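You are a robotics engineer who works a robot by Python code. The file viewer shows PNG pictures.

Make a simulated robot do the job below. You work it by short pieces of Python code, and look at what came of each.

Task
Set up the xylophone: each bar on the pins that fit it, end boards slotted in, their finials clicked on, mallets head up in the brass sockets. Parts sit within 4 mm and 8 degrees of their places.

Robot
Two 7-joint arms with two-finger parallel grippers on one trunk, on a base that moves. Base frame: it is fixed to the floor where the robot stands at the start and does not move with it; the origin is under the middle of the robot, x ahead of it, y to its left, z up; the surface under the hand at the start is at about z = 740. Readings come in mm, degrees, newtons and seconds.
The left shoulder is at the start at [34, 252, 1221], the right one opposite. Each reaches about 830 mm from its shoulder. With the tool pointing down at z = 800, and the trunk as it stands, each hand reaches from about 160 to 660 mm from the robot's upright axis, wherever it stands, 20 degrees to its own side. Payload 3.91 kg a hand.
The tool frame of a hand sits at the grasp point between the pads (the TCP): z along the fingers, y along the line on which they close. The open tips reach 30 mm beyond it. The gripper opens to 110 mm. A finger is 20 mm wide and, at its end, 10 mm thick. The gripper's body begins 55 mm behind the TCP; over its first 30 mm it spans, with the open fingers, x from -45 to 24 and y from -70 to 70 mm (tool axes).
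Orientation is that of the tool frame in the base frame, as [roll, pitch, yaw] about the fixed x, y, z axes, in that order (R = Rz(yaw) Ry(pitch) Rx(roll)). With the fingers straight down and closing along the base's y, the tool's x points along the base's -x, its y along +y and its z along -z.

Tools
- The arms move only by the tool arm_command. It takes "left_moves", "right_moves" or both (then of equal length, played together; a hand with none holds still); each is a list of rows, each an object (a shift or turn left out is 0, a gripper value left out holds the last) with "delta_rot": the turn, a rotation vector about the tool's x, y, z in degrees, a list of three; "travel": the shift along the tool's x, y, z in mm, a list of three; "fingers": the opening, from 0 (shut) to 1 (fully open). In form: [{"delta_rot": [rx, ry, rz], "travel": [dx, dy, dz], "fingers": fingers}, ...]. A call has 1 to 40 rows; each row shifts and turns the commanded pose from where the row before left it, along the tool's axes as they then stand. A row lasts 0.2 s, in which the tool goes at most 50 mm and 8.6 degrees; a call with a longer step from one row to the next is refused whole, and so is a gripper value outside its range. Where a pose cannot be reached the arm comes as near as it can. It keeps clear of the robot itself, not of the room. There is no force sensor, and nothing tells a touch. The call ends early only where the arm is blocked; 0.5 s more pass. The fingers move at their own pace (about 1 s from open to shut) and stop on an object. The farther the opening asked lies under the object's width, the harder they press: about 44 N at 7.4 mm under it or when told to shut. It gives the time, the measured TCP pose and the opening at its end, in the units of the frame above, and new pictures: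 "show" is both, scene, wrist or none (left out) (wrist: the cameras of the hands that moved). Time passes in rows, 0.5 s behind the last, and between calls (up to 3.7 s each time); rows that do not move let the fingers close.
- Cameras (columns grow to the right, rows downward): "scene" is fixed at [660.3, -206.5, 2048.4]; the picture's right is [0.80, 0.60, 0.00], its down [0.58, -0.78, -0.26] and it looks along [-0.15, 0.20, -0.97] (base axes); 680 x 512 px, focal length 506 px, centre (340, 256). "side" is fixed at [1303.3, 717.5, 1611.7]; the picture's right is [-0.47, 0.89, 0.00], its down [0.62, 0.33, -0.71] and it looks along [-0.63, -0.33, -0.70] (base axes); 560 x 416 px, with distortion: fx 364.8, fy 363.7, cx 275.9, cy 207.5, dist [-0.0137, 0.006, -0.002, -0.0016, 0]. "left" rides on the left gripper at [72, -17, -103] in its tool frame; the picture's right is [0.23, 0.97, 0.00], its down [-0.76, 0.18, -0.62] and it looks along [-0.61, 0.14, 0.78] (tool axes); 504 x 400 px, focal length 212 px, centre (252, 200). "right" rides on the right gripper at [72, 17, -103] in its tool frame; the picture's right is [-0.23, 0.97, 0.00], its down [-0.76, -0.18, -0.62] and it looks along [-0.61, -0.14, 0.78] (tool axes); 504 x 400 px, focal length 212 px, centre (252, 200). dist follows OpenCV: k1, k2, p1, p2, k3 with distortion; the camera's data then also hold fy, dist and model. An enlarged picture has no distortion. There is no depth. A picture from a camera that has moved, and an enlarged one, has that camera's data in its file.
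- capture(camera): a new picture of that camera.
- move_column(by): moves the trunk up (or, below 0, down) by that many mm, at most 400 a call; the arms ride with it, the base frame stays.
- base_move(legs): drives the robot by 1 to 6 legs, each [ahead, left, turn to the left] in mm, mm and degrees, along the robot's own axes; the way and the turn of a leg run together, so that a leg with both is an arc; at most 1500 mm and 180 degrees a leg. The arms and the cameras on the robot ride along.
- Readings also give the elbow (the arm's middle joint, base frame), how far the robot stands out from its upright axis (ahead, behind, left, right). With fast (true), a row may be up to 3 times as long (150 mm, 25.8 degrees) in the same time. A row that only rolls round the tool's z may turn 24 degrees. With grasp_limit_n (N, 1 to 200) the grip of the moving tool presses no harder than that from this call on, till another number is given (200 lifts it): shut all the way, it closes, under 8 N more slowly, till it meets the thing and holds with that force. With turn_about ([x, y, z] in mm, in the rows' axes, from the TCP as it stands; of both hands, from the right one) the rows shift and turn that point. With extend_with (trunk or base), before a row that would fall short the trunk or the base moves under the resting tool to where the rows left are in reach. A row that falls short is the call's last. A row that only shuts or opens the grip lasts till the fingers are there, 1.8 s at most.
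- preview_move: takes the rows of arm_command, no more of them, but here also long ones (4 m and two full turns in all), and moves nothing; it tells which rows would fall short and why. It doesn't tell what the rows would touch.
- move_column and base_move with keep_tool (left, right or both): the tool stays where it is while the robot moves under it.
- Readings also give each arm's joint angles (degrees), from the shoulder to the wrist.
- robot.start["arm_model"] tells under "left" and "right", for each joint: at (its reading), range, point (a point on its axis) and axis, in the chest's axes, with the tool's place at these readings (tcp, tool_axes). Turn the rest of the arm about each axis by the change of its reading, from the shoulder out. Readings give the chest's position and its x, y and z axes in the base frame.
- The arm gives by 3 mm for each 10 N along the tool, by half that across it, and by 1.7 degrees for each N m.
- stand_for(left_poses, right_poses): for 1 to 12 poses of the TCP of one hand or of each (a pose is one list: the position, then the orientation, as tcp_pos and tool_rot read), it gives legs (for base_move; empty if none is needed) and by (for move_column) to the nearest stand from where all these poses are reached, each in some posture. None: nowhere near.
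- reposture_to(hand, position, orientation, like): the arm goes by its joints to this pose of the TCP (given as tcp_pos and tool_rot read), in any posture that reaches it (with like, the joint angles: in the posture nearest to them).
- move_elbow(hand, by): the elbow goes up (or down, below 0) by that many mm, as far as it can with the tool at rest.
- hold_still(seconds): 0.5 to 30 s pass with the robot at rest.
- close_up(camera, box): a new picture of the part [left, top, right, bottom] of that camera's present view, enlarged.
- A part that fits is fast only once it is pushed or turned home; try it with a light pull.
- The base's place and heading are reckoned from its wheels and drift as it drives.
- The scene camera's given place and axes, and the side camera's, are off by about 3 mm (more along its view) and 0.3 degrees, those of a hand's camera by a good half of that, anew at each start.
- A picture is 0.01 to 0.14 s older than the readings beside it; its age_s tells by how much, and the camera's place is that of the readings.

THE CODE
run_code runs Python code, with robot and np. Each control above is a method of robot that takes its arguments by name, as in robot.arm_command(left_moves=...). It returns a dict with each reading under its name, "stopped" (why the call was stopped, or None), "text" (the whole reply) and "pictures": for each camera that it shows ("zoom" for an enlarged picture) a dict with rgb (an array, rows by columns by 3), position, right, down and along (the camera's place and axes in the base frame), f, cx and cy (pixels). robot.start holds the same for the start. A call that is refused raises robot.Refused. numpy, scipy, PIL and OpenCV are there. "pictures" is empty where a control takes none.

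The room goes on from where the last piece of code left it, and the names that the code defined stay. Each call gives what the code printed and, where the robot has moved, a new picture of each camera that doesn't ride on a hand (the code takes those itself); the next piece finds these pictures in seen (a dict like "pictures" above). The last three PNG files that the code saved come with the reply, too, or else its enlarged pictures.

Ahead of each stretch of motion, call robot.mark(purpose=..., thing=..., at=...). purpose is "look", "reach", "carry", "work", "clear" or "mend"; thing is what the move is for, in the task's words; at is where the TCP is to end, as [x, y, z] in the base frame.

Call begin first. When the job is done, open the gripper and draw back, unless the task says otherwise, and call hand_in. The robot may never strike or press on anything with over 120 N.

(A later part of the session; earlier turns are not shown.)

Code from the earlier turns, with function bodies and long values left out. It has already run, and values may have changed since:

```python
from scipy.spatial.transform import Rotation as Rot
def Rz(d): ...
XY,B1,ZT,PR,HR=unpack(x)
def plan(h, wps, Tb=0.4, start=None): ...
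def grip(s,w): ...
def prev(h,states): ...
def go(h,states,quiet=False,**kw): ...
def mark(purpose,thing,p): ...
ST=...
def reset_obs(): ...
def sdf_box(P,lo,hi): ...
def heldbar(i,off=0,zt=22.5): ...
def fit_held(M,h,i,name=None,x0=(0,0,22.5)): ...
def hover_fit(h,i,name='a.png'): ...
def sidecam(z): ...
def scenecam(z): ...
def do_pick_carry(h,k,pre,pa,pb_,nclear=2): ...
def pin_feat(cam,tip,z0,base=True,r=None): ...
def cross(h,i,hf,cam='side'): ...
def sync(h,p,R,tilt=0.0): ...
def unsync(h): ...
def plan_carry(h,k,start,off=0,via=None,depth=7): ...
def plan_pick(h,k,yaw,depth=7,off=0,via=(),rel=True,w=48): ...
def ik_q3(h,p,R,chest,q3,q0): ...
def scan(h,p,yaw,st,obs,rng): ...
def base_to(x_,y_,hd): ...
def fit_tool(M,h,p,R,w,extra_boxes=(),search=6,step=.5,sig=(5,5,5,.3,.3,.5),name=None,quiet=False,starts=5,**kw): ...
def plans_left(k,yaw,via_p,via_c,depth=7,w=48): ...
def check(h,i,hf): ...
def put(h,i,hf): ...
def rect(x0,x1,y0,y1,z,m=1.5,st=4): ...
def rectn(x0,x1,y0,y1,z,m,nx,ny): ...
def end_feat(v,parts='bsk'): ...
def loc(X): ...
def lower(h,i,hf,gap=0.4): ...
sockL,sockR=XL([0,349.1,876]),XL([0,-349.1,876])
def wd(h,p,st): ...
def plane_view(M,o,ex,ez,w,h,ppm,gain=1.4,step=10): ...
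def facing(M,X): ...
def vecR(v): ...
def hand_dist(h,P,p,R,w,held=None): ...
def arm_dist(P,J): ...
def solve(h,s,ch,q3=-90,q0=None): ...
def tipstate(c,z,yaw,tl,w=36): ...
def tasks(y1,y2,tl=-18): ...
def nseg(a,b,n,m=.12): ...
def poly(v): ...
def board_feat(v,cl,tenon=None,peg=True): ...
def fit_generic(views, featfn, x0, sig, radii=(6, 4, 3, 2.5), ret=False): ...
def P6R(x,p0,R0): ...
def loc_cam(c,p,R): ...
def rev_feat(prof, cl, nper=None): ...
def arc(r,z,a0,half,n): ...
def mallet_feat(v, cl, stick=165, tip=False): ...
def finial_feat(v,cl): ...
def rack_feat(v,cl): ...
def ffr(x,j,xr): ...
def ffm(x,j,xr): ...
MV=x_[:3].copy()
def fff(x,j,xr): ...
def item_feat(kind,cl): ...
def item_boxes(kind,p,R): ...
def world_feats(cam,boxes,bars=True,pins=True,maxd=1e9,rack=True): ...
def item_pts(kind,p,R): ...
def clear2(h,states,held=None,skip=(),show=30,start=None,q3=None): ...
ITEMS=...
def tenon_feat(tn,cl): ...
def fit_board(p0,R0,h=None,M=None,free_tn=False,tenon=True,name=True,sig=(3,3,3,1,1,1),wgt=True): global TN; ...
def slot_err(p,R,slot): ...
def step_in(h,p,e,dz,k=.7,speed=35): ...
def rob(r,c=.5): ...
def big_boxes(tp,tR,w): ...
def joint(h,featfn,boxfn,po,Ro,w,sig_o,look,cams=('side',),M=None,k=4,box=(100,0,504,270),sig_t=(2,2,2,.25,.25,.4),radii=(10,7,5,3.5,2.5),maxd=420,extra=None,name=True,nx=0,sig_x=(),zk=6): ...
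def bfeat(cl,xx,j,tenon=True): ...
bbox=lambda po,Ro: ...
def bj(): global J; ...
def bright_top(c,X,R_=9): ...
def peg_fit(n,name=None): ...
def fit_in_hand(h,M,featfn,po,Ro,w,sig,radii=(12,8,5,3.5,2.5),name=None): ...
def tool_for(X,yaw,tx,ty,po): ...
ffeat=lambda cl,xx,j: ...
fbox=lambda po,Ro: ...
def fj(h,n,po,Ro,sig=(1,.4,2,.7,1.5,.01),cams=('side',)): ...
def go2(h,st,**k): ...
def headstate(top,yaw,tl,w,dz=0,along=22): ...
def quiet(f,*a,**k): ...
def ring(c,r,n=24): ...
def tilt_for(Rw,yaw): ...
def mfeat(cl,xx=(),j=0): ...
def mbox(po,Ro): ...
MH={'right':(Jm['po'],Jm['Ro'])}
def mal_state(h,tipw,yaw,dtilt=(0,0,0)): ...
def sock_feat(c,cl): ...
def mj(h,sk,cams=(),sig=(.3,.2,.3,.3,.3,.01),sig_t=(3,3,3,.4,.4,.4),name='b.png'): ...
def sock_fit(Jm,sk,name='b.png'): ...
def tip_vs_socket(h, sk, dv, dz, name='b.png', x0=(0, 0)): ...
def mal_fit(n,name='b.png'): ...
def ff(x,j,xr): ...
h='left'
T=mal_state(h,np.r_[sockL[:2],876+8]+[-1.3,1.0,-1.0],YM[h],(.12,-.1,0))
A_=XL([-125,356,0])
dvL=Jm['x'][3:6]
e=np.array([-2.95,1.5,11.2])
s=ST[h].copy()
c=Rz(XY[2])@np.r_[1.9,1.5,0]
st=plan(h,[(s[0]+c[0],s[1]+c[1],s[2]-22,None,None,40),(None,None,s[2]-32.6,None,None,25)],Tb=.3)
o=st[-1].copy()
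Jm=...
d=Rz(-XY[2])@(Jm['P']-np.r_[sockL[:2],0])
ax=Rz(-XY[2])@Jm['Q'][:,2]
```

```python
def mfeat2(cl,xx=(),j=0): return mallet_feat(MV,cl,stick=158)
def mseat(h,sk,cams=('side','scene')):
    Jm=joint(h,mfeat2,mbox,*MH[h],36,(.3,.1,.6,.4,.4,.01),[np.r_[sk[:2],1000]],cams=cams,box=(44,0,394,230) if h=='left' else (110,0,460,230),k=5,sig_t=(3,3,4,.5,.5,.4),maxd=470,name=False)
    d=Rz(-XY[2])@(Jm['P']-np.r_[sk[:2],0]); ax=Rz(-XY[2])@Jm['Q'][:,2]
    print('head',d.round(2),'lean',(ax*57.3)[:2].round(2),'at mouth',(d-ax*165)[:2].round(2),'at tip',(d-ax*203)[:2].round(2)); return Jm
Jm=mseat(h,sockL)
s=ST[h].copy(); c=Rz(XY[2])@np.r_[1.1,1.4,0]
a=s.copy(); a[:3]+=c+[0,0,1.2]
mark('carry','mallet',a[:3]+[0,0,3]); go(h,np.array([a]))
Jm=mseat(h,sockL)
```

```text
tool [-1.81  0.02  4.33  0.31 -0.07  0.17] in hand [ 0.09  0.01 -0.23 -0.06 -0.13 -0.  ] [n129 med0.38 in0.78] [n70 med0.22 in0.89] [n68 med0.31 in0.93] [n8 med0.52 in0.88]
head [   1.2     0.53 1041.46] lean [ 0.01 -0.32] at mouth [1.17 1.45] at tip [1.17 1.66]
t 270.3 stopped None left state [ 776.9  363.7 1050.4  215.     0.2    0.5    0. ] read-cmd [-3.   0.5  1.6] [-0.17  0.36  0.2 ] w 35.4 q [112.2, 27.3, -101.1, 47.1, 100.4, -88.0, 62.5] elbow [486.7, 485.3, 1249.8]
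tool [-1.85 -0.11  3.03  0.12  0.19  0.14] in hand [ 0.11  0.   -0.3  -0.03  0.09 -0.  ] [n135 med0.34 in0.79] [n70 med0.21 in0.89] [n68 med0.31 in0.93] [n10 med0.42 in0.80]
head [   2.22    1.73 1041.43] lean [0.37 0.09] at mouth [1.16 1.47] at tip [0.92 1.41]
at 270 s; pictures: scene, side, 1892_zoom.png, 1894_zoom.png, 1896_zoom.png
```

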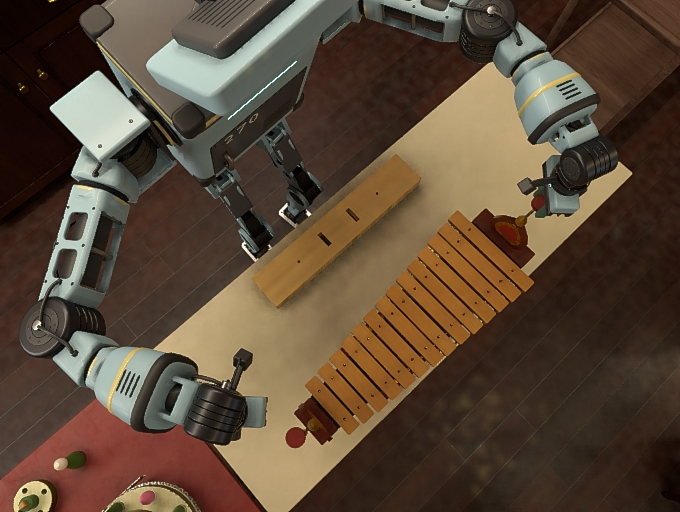

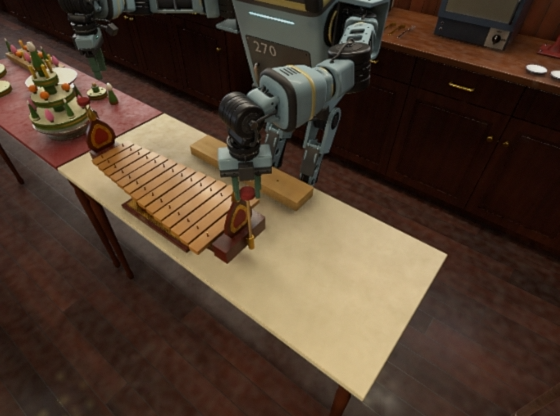

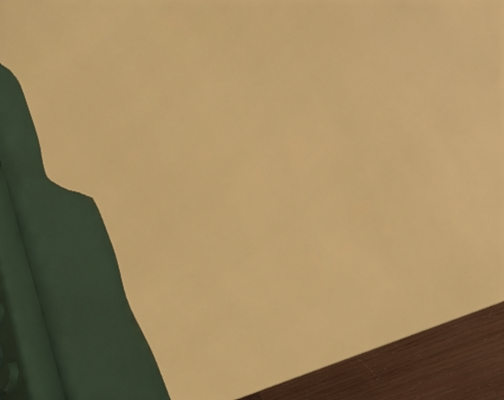

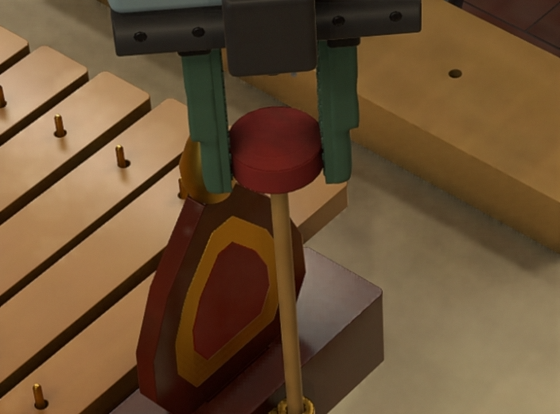

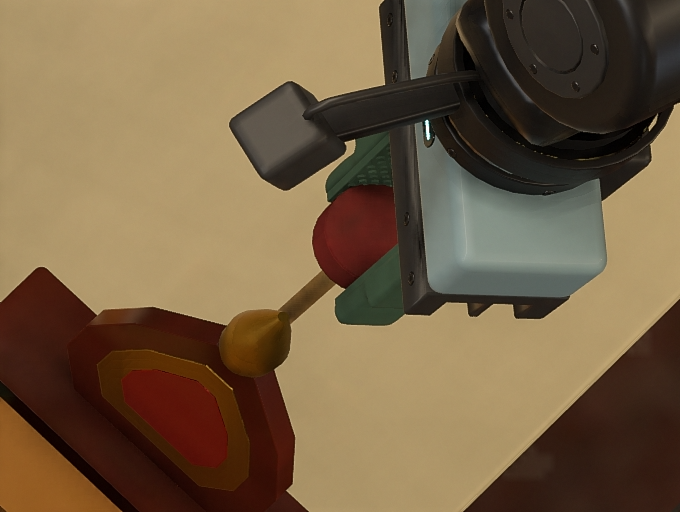

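```python
s=ST[h].copy(); op=np.array(grip(s,58)); o=op[-1]
ITEMS['mL']=('m',Jm['P'],np.eye(3))
up=plan(h,[(s[0],s[1],1094,None,None,130),(665,385,1110,None,None,200)],Tb=.35,start=o)
clear2(h,up,start=o,show=40); prev(h,np.vstack([op,up]))
mark('clear','mallet',up[-1][:3]); go(h,np.vstack([op,up]))
P_,Q_=mal_fit('mL'); print(sockL,(Rz(-XY[2])@(P_-sockL)).round(2))
```

```text
clear(7 rows, joint margin 24@7): mL/fing 9@1; f2/fing 16@0; bL/fing 28@0
preview 8 every row is in reach
t 272.8 stopped None left state [ 665.   385.  1110.   215.     0.2    0.5   58. ] read-cmd [-3.5 -0.4  2.8] [ 0.15 -0.27  0.2 ] w 58.6 q [123.8, 47.7, -103.0, 87.9, 102.0, -90.6, 82.4] elbow [430.2, 591.9, 1291.2]
mL head top [ 776.6  362.8 1041.3] lean [0.95 0.03] at z876 [773.8 363.2 876. ] [n80 med0.35 in0.99] [n80 med0.37 in0.99] [n37 med0.29 in1.00]
[772.66 362.43 876.  ] [  3.78   1.05 165.35]
at 273 s; pictures: scene, side, b.png
```

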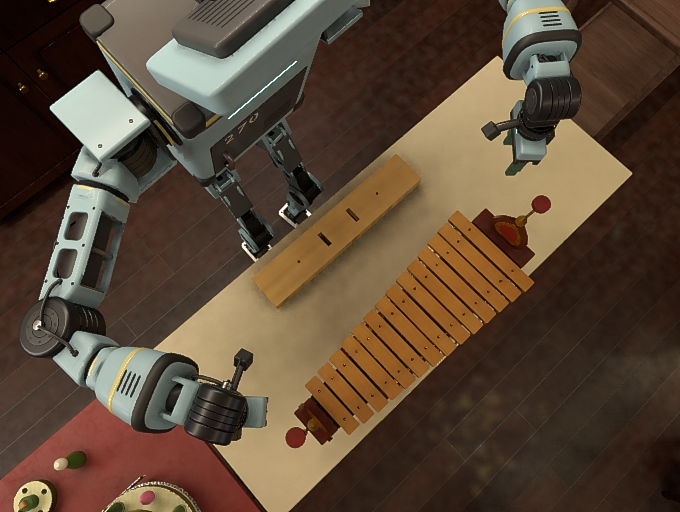

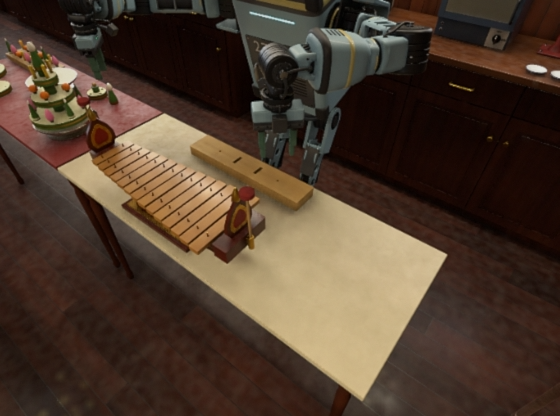

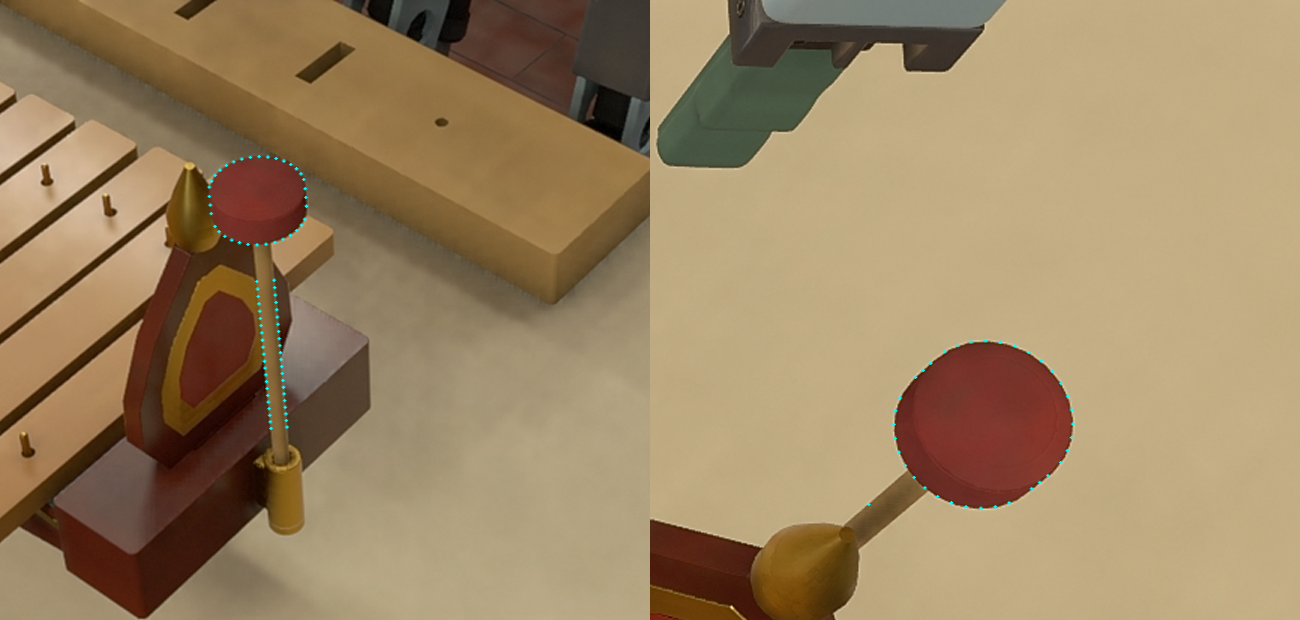

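```python
ITEMS['mL']=('m',P_,Q_)
h='right'; P3,Q3=mal_fit('mR')
Hd=ITEMS['mR'][1]; Adir=np.array([.956,-.292,0]); Tg=Hd+9.3*Adir; print(Hd,Tg,Tg-sockR)
cm=Tg+[.7,.3,0]
st=plan(h,[(cm[0]-4,cm[1]+1,1092,73,72,200,(0,0)),(cm[0],cm[1],1052,73,72,80,(0,0))],Tb=.35)
print(st.round(0).tolist()); clear2(h,st,show=40); prev(h,st)
```

```text
mR head top [ 646.5 -322.2 1041.2] lean [-1.43  0.84] at z876 [ 650.2 -325.3  876.1] [n37 med0.44 in0.92] [n37 med0.43 in0.95] [n30 med0.18 in1.00]
[ 646.07 -323.15 1040.81] [ 654.96 -325.86 1040.81] [  2.39  -0.5  164.81]
[[545.0, -335.0, 1109.0, 123.0, 0.0, 0.0, 57.0], [559.0, -333.0, 1107.0, 116.0, 0.0, 0.0, 59.0], [576.0, -332.0, 1104.0, 108.0, 0.0, 0.0, 61.0], [593.0, -330.0, 1101.0, 100.0, 0.0, 0.0, 64.0], [610.0, -328.0, 1099.0, 93.0, 0.0, 0.0, 66.0], [627.0, -327.0, 1096.0, 85.0, 0.0, 0.0, 68.0], [643.0, -325.0, 1093.0, 77.0, 0.0, 0.0, 71.0], [652.0, -325.0, 1084.0, 73.0, 0.0, 0.0, 72.0], [654.0, -325.0, 1069.0, 73.0, 0.0, 0.0, 72.0], [655.0, -325.0, 1056.0, 73.0, 0.0, 0.0, 72.0], [656.0, -326.0, 1052.0, 73.0, 0.0, 0.0, 72.0]]
clear(11 rows, joint margin 10@0): mR/fing 7@11; f1/fing 33@11
preview 11 every row is in reach
at 273 s; pictures: scene, side, b.png
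```

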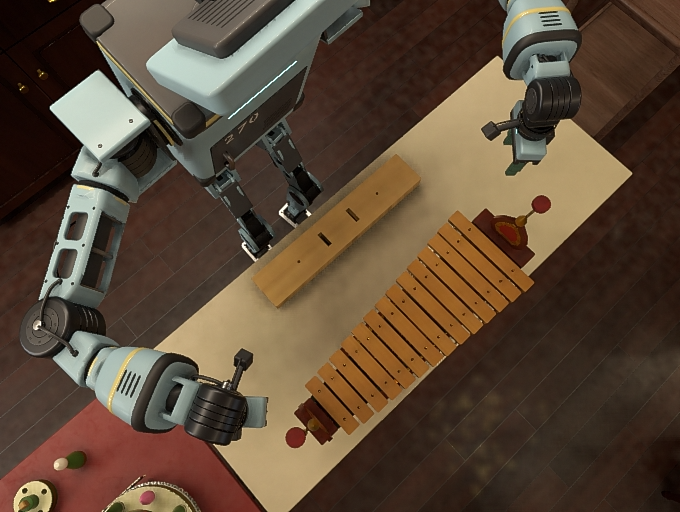

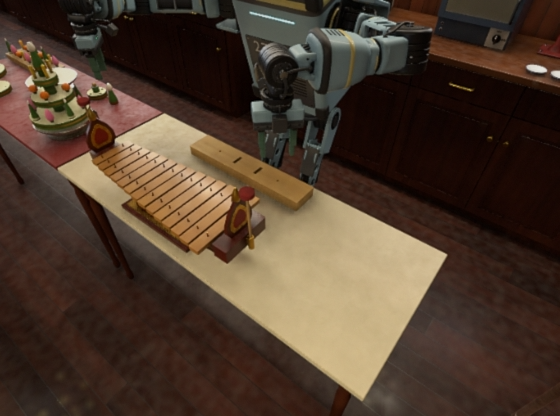

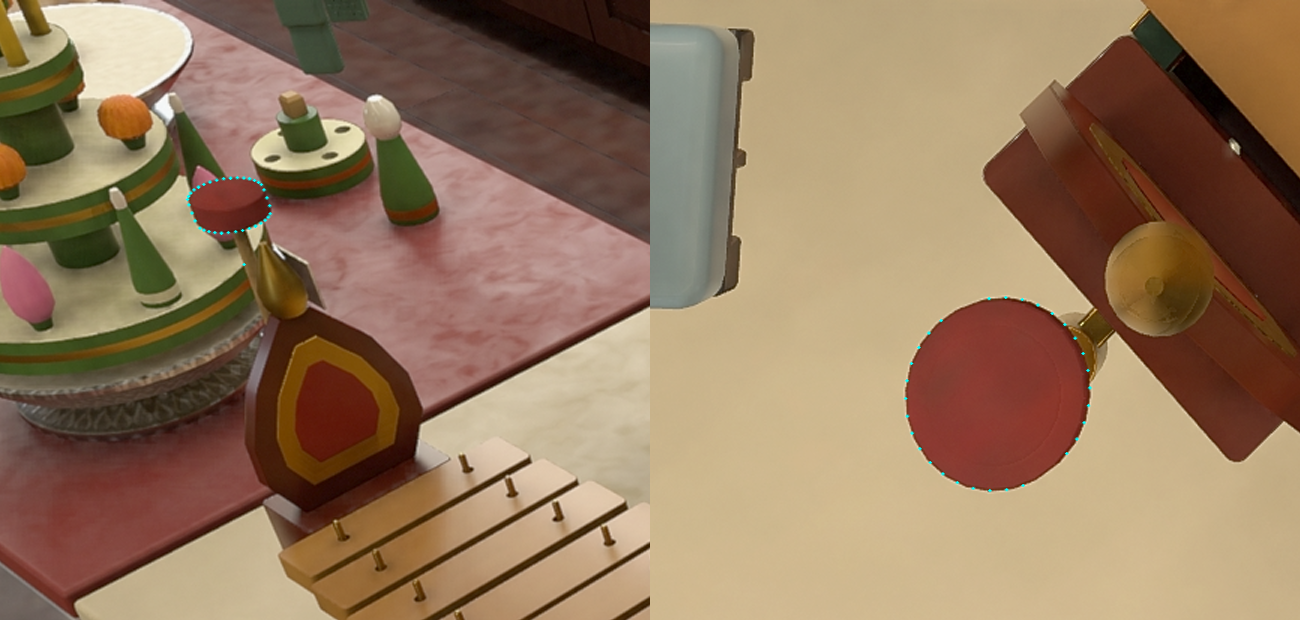

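```python
mark('mend','mallet',st[-1][:3]); go(h,st)
s=ST[h]; R0=vecR(s); po0=R0.T@(Hd-s[:3]); Ro0=R0.T@ITEMS['mR'][2]; it=ITEMS.pop('mR')
Jm=joint(h,mfeat2,mbox,po0,Ro0,72,(2,2,2,.5,.5,.01),[np.r_[sockR[:2],1000]],cams=('side',),box=(110,0,460,230),k=5,sig_t=(3,3,3,.5,.5,.4),maxd=470); ITEMS['mR']=it
print('head in tool',Jm['po'].round(2),'axis in tool',(Jm['Ro'][:,2]*57.3).round(2),'head',Jm['P'].round(2),'tool axis',(Jm['R'][:,2]*57.3).round(2))
```

```text
t 275.2 stopped None right state [ 655.7 -325.6 1052.    73.     0.     0.    72. ] read-cmd [-1.4  2.3  0.4] [ 0.19 -0.06 -0.3 ] w 72.3 q [101.3, 37.5, -74.8, 50.8, -100.5, 97.1, -68.8] elbow [351.0, -312.3, 1207.6]
tool [ 0.16  0.11  0.89  0.27 -0.04 -0.06] in hand [-0.28 -0.06  1.15 -0.33 -0.46  0.  ] [n131 med0.83 in0.54] [n67 med0.29 in0.97] [n37 med0.66 in0.81]
head in tool [-0.78 -9.94 12.35] axis in tool [  0.45  -2.28 -57.25] head [ 646.11 -323.22 1040.54] tool axis [  0.04   0.27 -57.3 ]
at 275 s; pictures: scene, side, a.png, b.png
```

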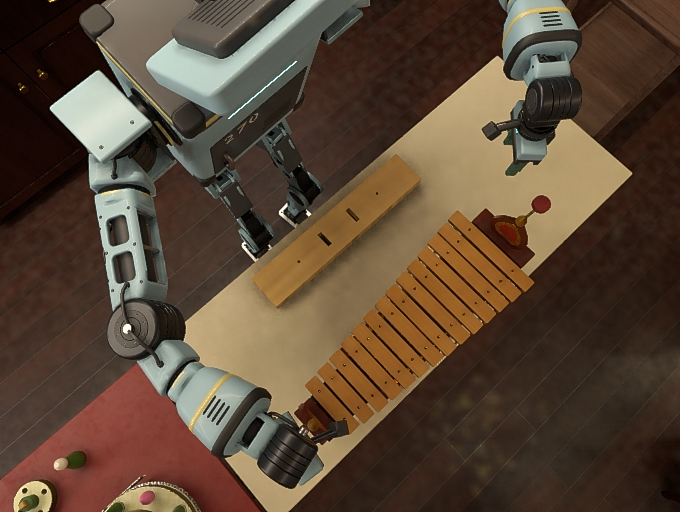

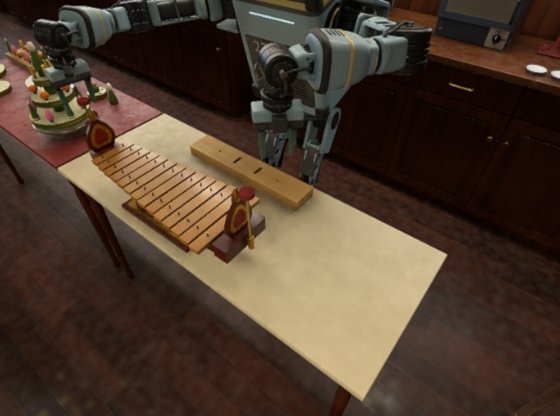

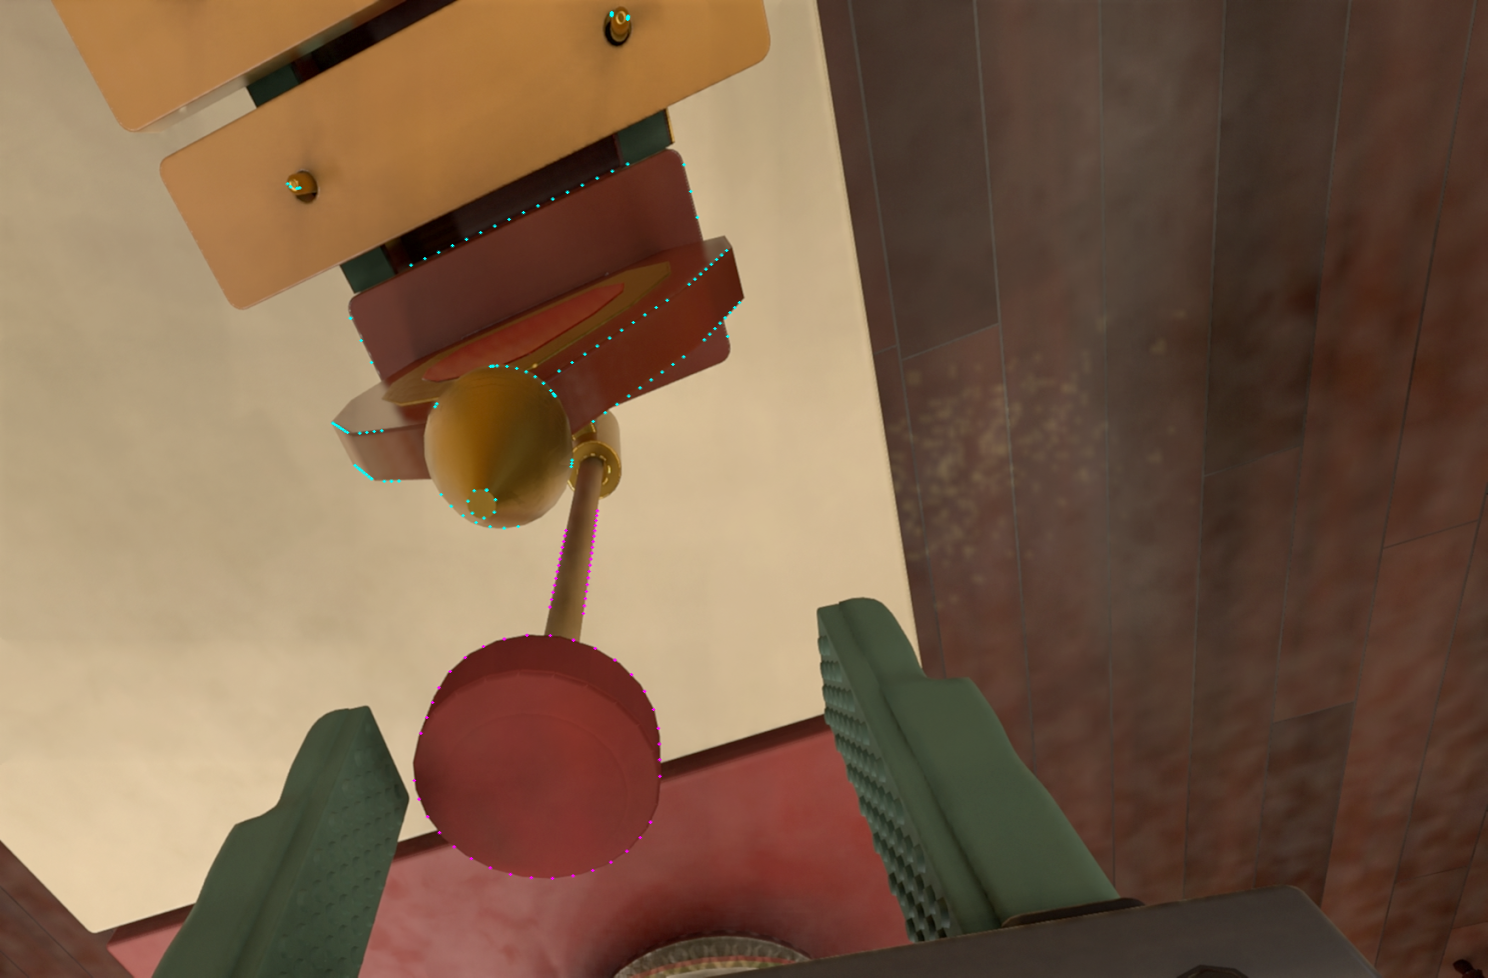

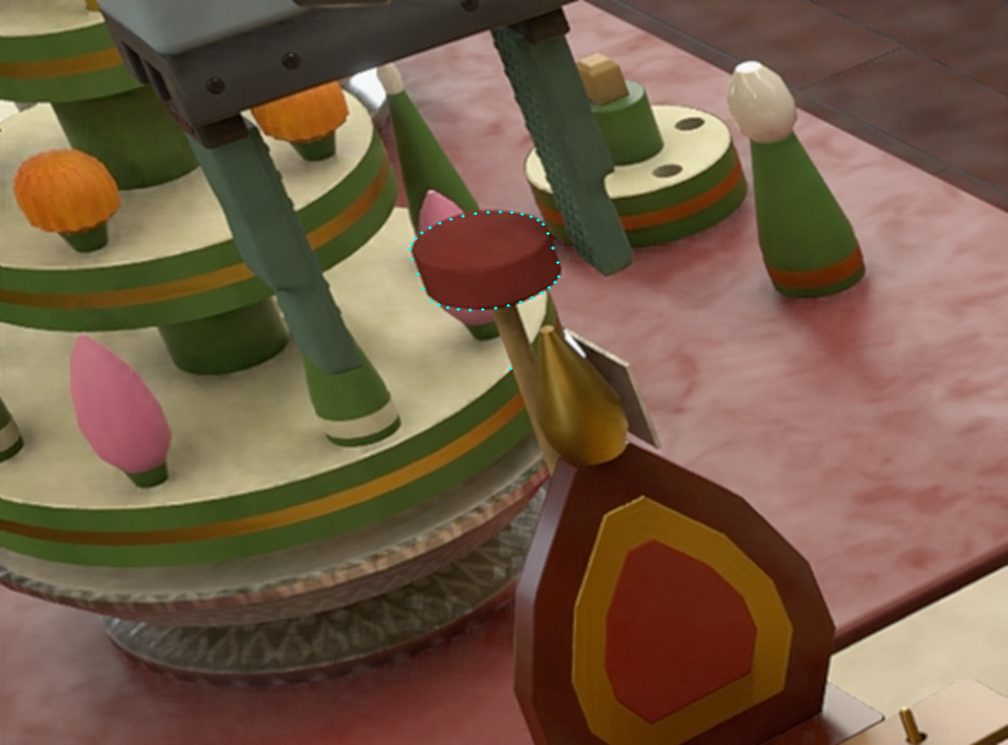

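```python
s=ST[h].copy(); mark('mend','mallet',s[:3]); go(h,grip(s,0),grasp_limit_n=7)
it=ITEMS.pop('mR')
MH[h]=(np.array([-.8,-.3,12.3]),vecR(s).T@np.eye(3))
Jm=joint(h,mfeat2,mbox,*MH[h],38,(3,.3,1,1,1,.01),[np.r_[sockR[:2],1000]],cams=('side',),box=(110,0,460,230),k=5,sig_t=(3,3,3,.5,.5,.4),maxd=470,radii=(16,12,8,5,3.5,2.5)); ITEMS['mR']=it
d=Jm['P']-np.r_[652.1,-325.2,0]; print('head in tool',Jm['po'].round(2),'head minus axis',d.round(2),'lean (world)',(Jm['Q'][:,2]*57.3).round(2),'mouth',(d-165*Jm['Q'][:,2]).round(2))
```

```text
t 278.0 stopped None right state [ 655.7 -325.6 1052.    73.     0.     0.     0. ] read-cmd [-1.5  2.   0.5] [ 0.19 -0.06 -0.3 ] w 37.0 q [101.3, 37.5, -74.8, 50.8, -100.6, 97.1, -68.7] elbow [351.0, -312.3, 1207.6]
tool [ 0.4   0.25  0.63  0.32  0.02 -0.13] in hand [-4.89  0.1  -0.44  0.9   0.24  0.  ] [n131 med0.71 in0.60] [n68 med0.11 in0.96] [n34 med0.66 in0.74]
head in tool [-5.69 -0.2  11.86] head minus axis [   2.09   -5.43 1040.75] lean (world) [ 0.81 -0.81 57.29] mouth [ -0.25  -3.1  875.78]
at 278 s; pictures: scene, side, a.png, b.png
```

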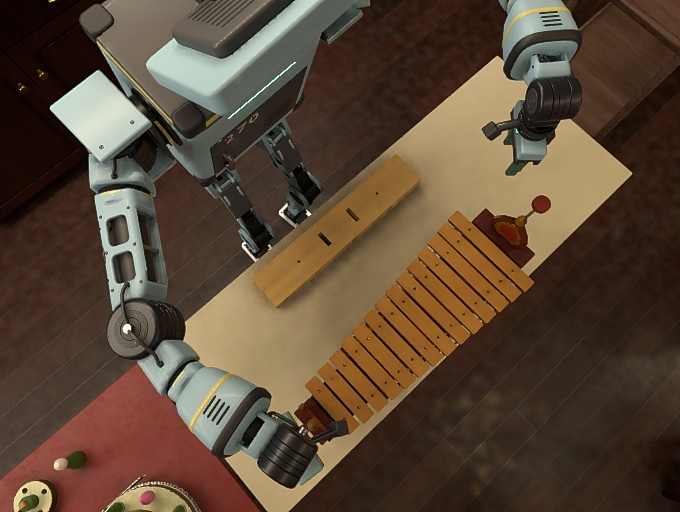

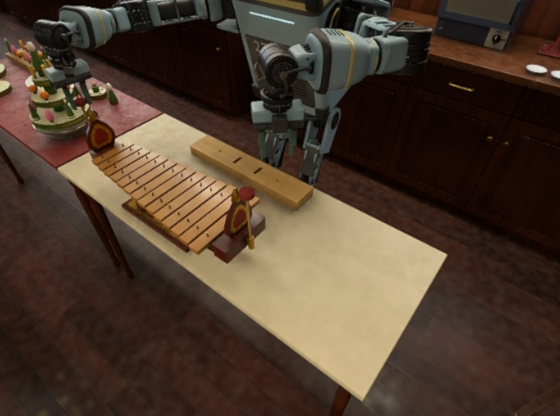

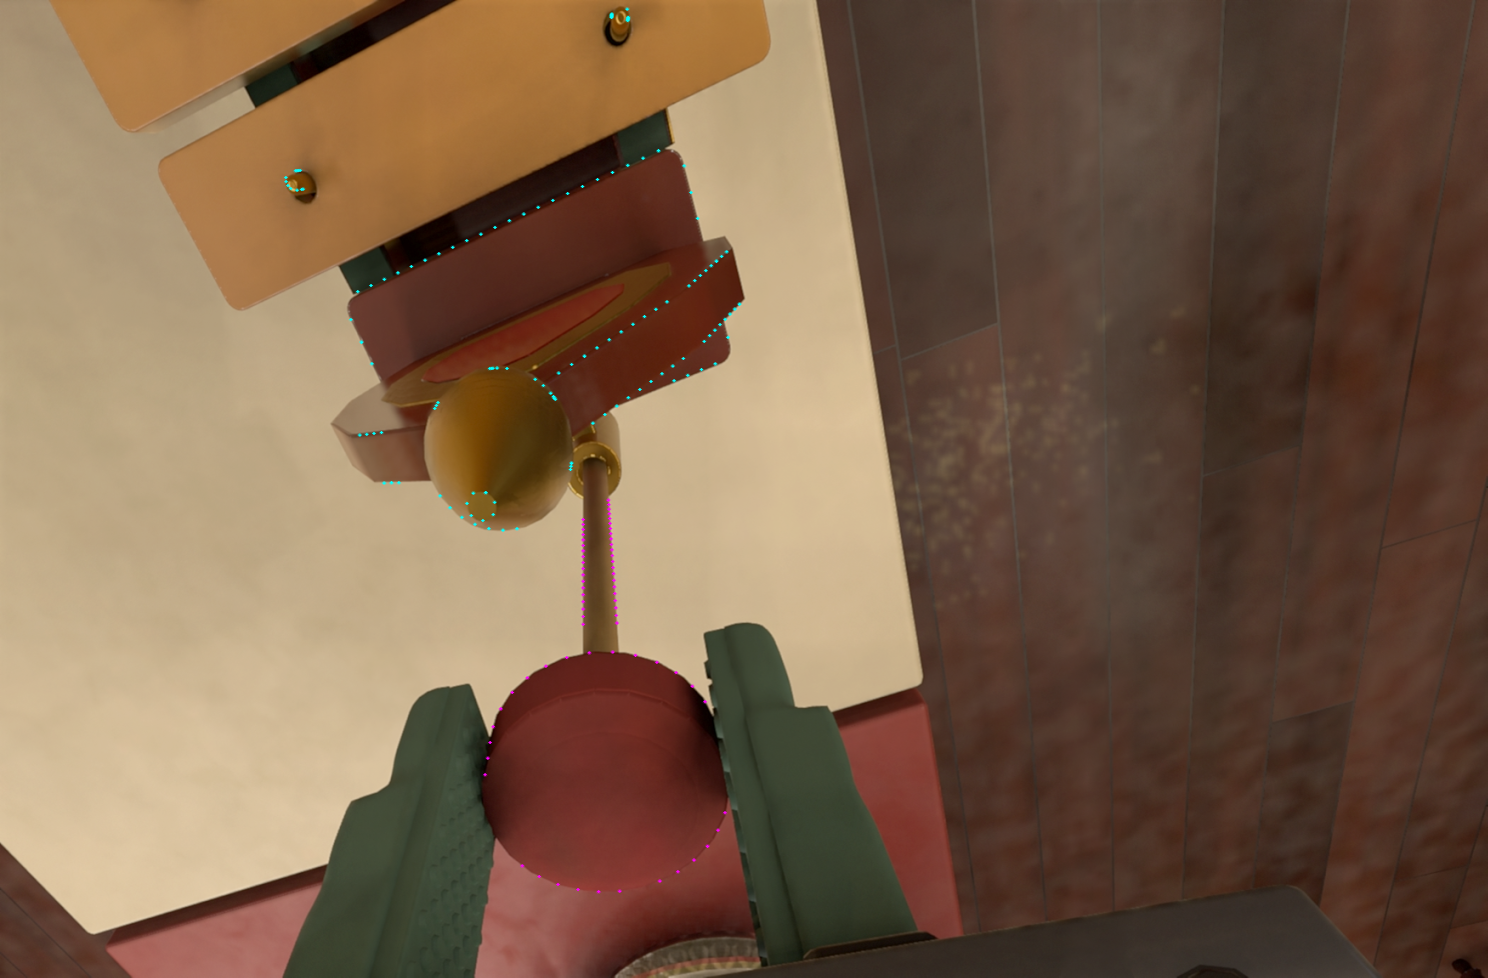

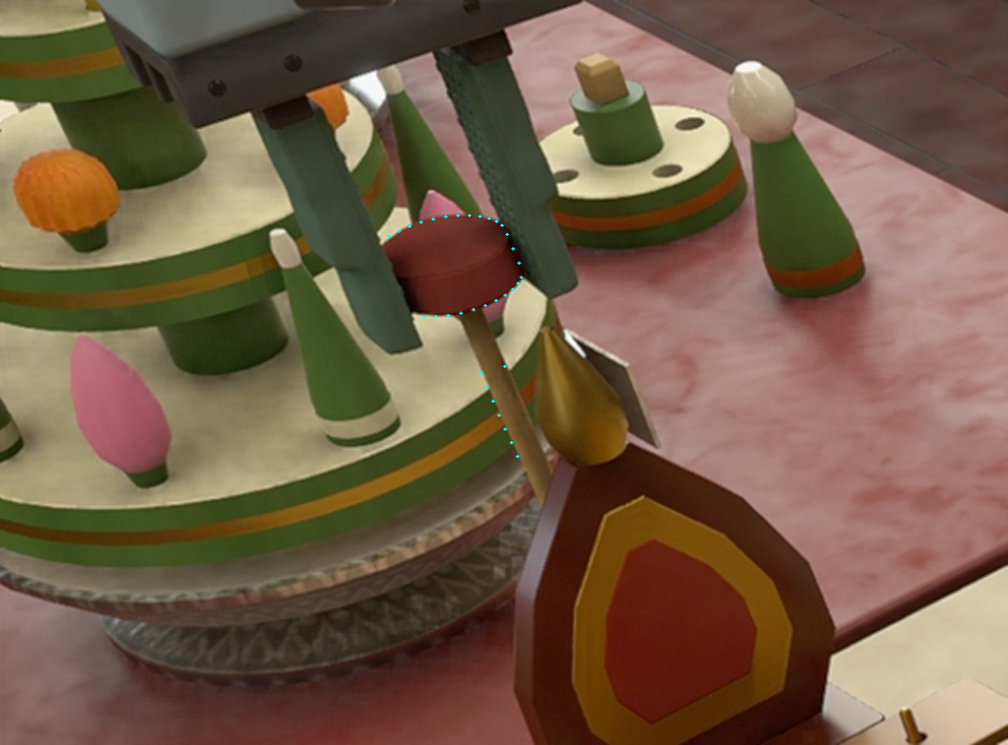

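```python
MH[h]=(Jm['po'],Jm['Ro']); AXR=np.r_[652.3,-325.0,0]
s=ST[h].copy(); d=(Jm['P']-AXR)[:2]; u_=d/np.linalg.norm(d); mv=-d-2.9*u_
ax=np.r_[u_*np.radians(1.4),1]; rv=np.cross(ax,[0,0,1.])
txy=tilt_for(Rot.from_rotvec(rv).as_matrix()@vecR(s),s[3]); print(mv,txy)
st=plan(h,[(s[0]+mv[0],s[1]+mv[1],s[2]-.3,None,None,18,tuple(txy))],Tb=.2); print(st.round(1))
mark('mend','mallet',st[-1][:3]); go(h,st)
it=ITEMS.pop('mR')
Jm=joint(h,mfeat2,mbox,*MH[h],38,(1,.3,1,1,1,.01),[np.r_[sockR[:2],1000]],cams=('side',),box=(110,0,460,230),k=5,sig_t=(3,3,3,.5,.5,.4),maxd=470,radii=(12,8,5,3.5,2.5)); ITEMS['mR']=it
d=Jm['P']-AXR; print('head in tool',Jm['po'].round(2),'head minus axis',d.round(2),'lean (world)',(Jm['Q'][:,2]*57.3).round(2),'mouth',(d-165*Jm['Q'][:,2]).round(2))
```

```text
[-2.81  8.38] [-0.81 -1.14]
[[ 655.2 -324.2 1052.    73.    -0.1   -0.2    0. ]
 [ 654.3 -321.4 1051.8   73.    -0.4   -0.6    0. ]
 [ 653.3 -318.6 1051.8   73.    -0.7   -0.9    0. ]
 [ 652.8 -317.2 1051.7   73.    -0.8   -1.1    0. ]]
t 279.3 stopped None right state [ 652.8 -317.2 1051.7   73.    -0.8   -1.1    0. ] read-cmd [-1.8  2.5 -0.6] [ 0.11 -0.12 -0.09] w 37.0 q [100.9, 38.7, -75.1, 55.5, -101.3, 97.0, -65.5] elbow [349.7, -319.4, 1205.9]
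tool [ 0.03  0.88  1.    0.42 -0.02 -0.35] in hand [ 0.04 -0.06 -0.   -0.61 -0.89 -0.  ] [n153 med0.47 in0.78] [n43 med0.17 in0.91] [n25 med0.48 in0.80]
head in tool [-5.65 -0.26 11.85] head minus axis [  -1.26    3.19 1040.92] lean (world) [ 0.01  1.45 57.28] mouth [ -1.3   -0.97 875.97]
at 279 s; pictures: scene, side, a.png, b.png
```

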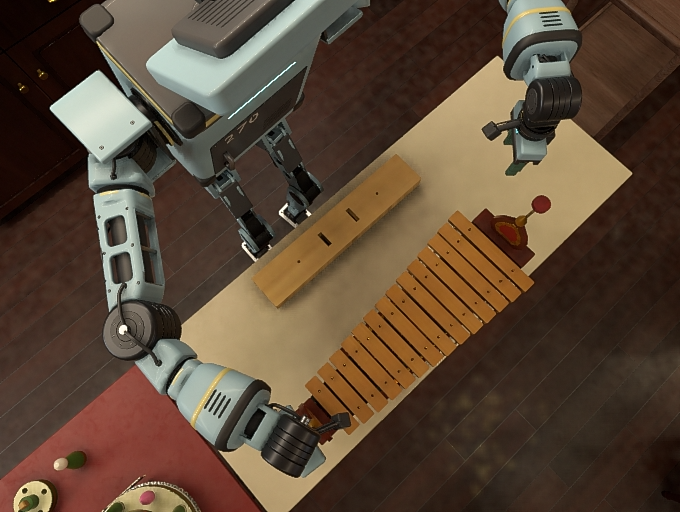

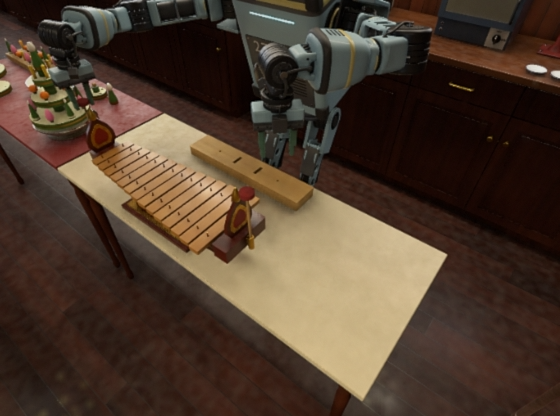

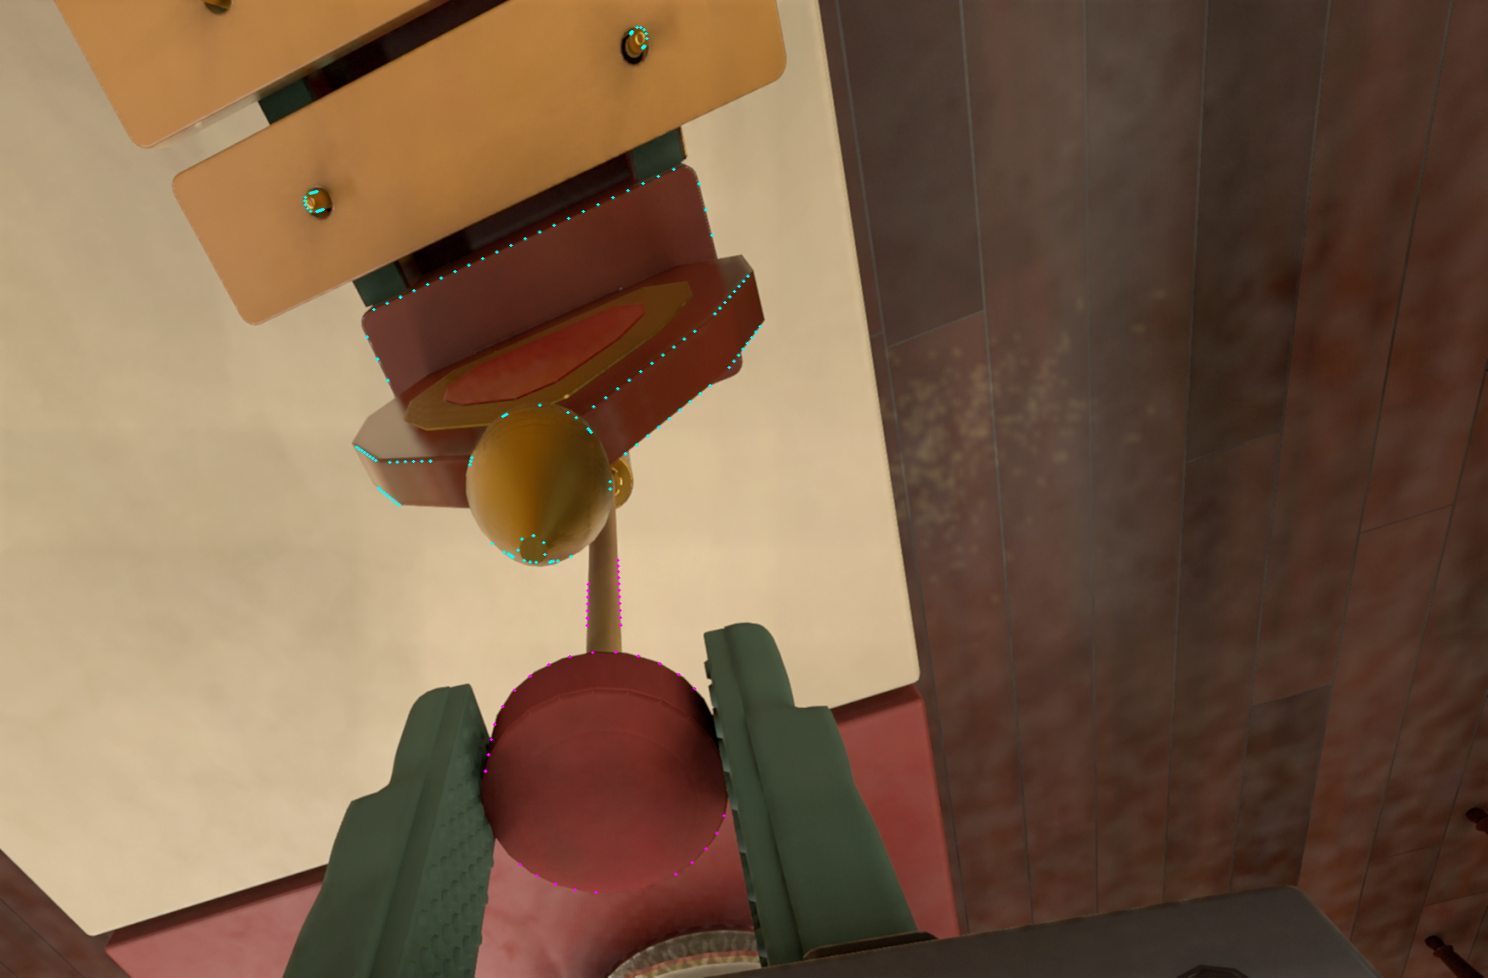

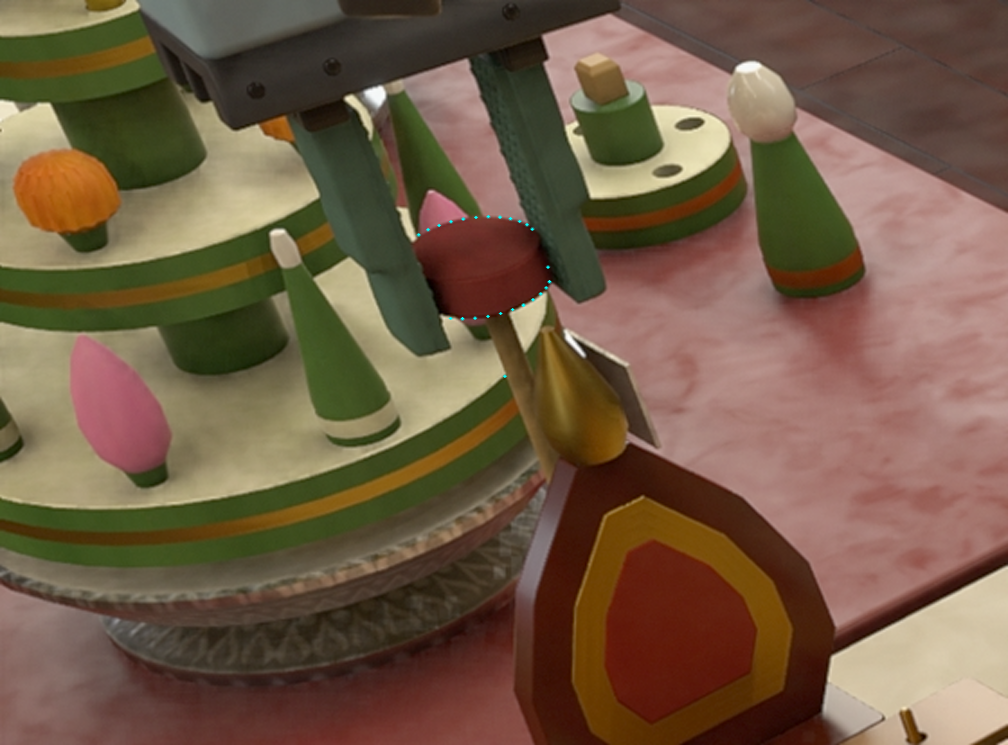

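```python
s=ST[h].copy(); mark('clear','mallet',np.r_[545,-335,1110]); go(h,grip(s,60))
it=ITEMS.pop('mR')
Jm=joint(h,mfeat2,mbox,Jm['po'],Jm['Ro'],60,(3,3,1,1,1,.01),[np.r_[sockR[:2],1000]],cams=('side',),box=(110,0,460,230),k=5,sig_t=(3,3,3,.5,.5,.4),maxd=470,radii=(16,12,8,5,3.5,2.5)); ITEMS['mR']=('m',Jm['P'],Jm['Q'])
d=Jm['P']-AXR; print('head in tool',Jm['po'].round(2),'head minus axis',d.round(2),'lean (world)',(Jm['Q'][:,2]*57.3).round(2))
```

```text
t 279.8 stopped None right state [ 652.8 -317.2 1051.7   73.    -0.8   -1.1   60. ] read-cmd [-1.8  2.5 -0.6] [ 0.11 -0.12 -0.09] w 60.1 q [100.9, 38.8, -75.1, 55.5, -101.3, 97.0, -65.5] elbow [349.7, -319.4, 1205.9]
tool [-0.49  0.7   0.62  0.23 -0.1  -0.54] in hand [ 0.52 -0.05 -0.33 -0.07  0.29  0.  ] [n155 med0.56 in0.67] [n51 med0.26 in0.96] [n37 med0.43 in0.92]
head in tool [-5.13 -0.3  11.52] head minus axis [  -1.67    3.5  1040.87] lean (world) [-0.22  1.38 57.28]
at 280 s; pictures: scene, side, a.png, b.png
```

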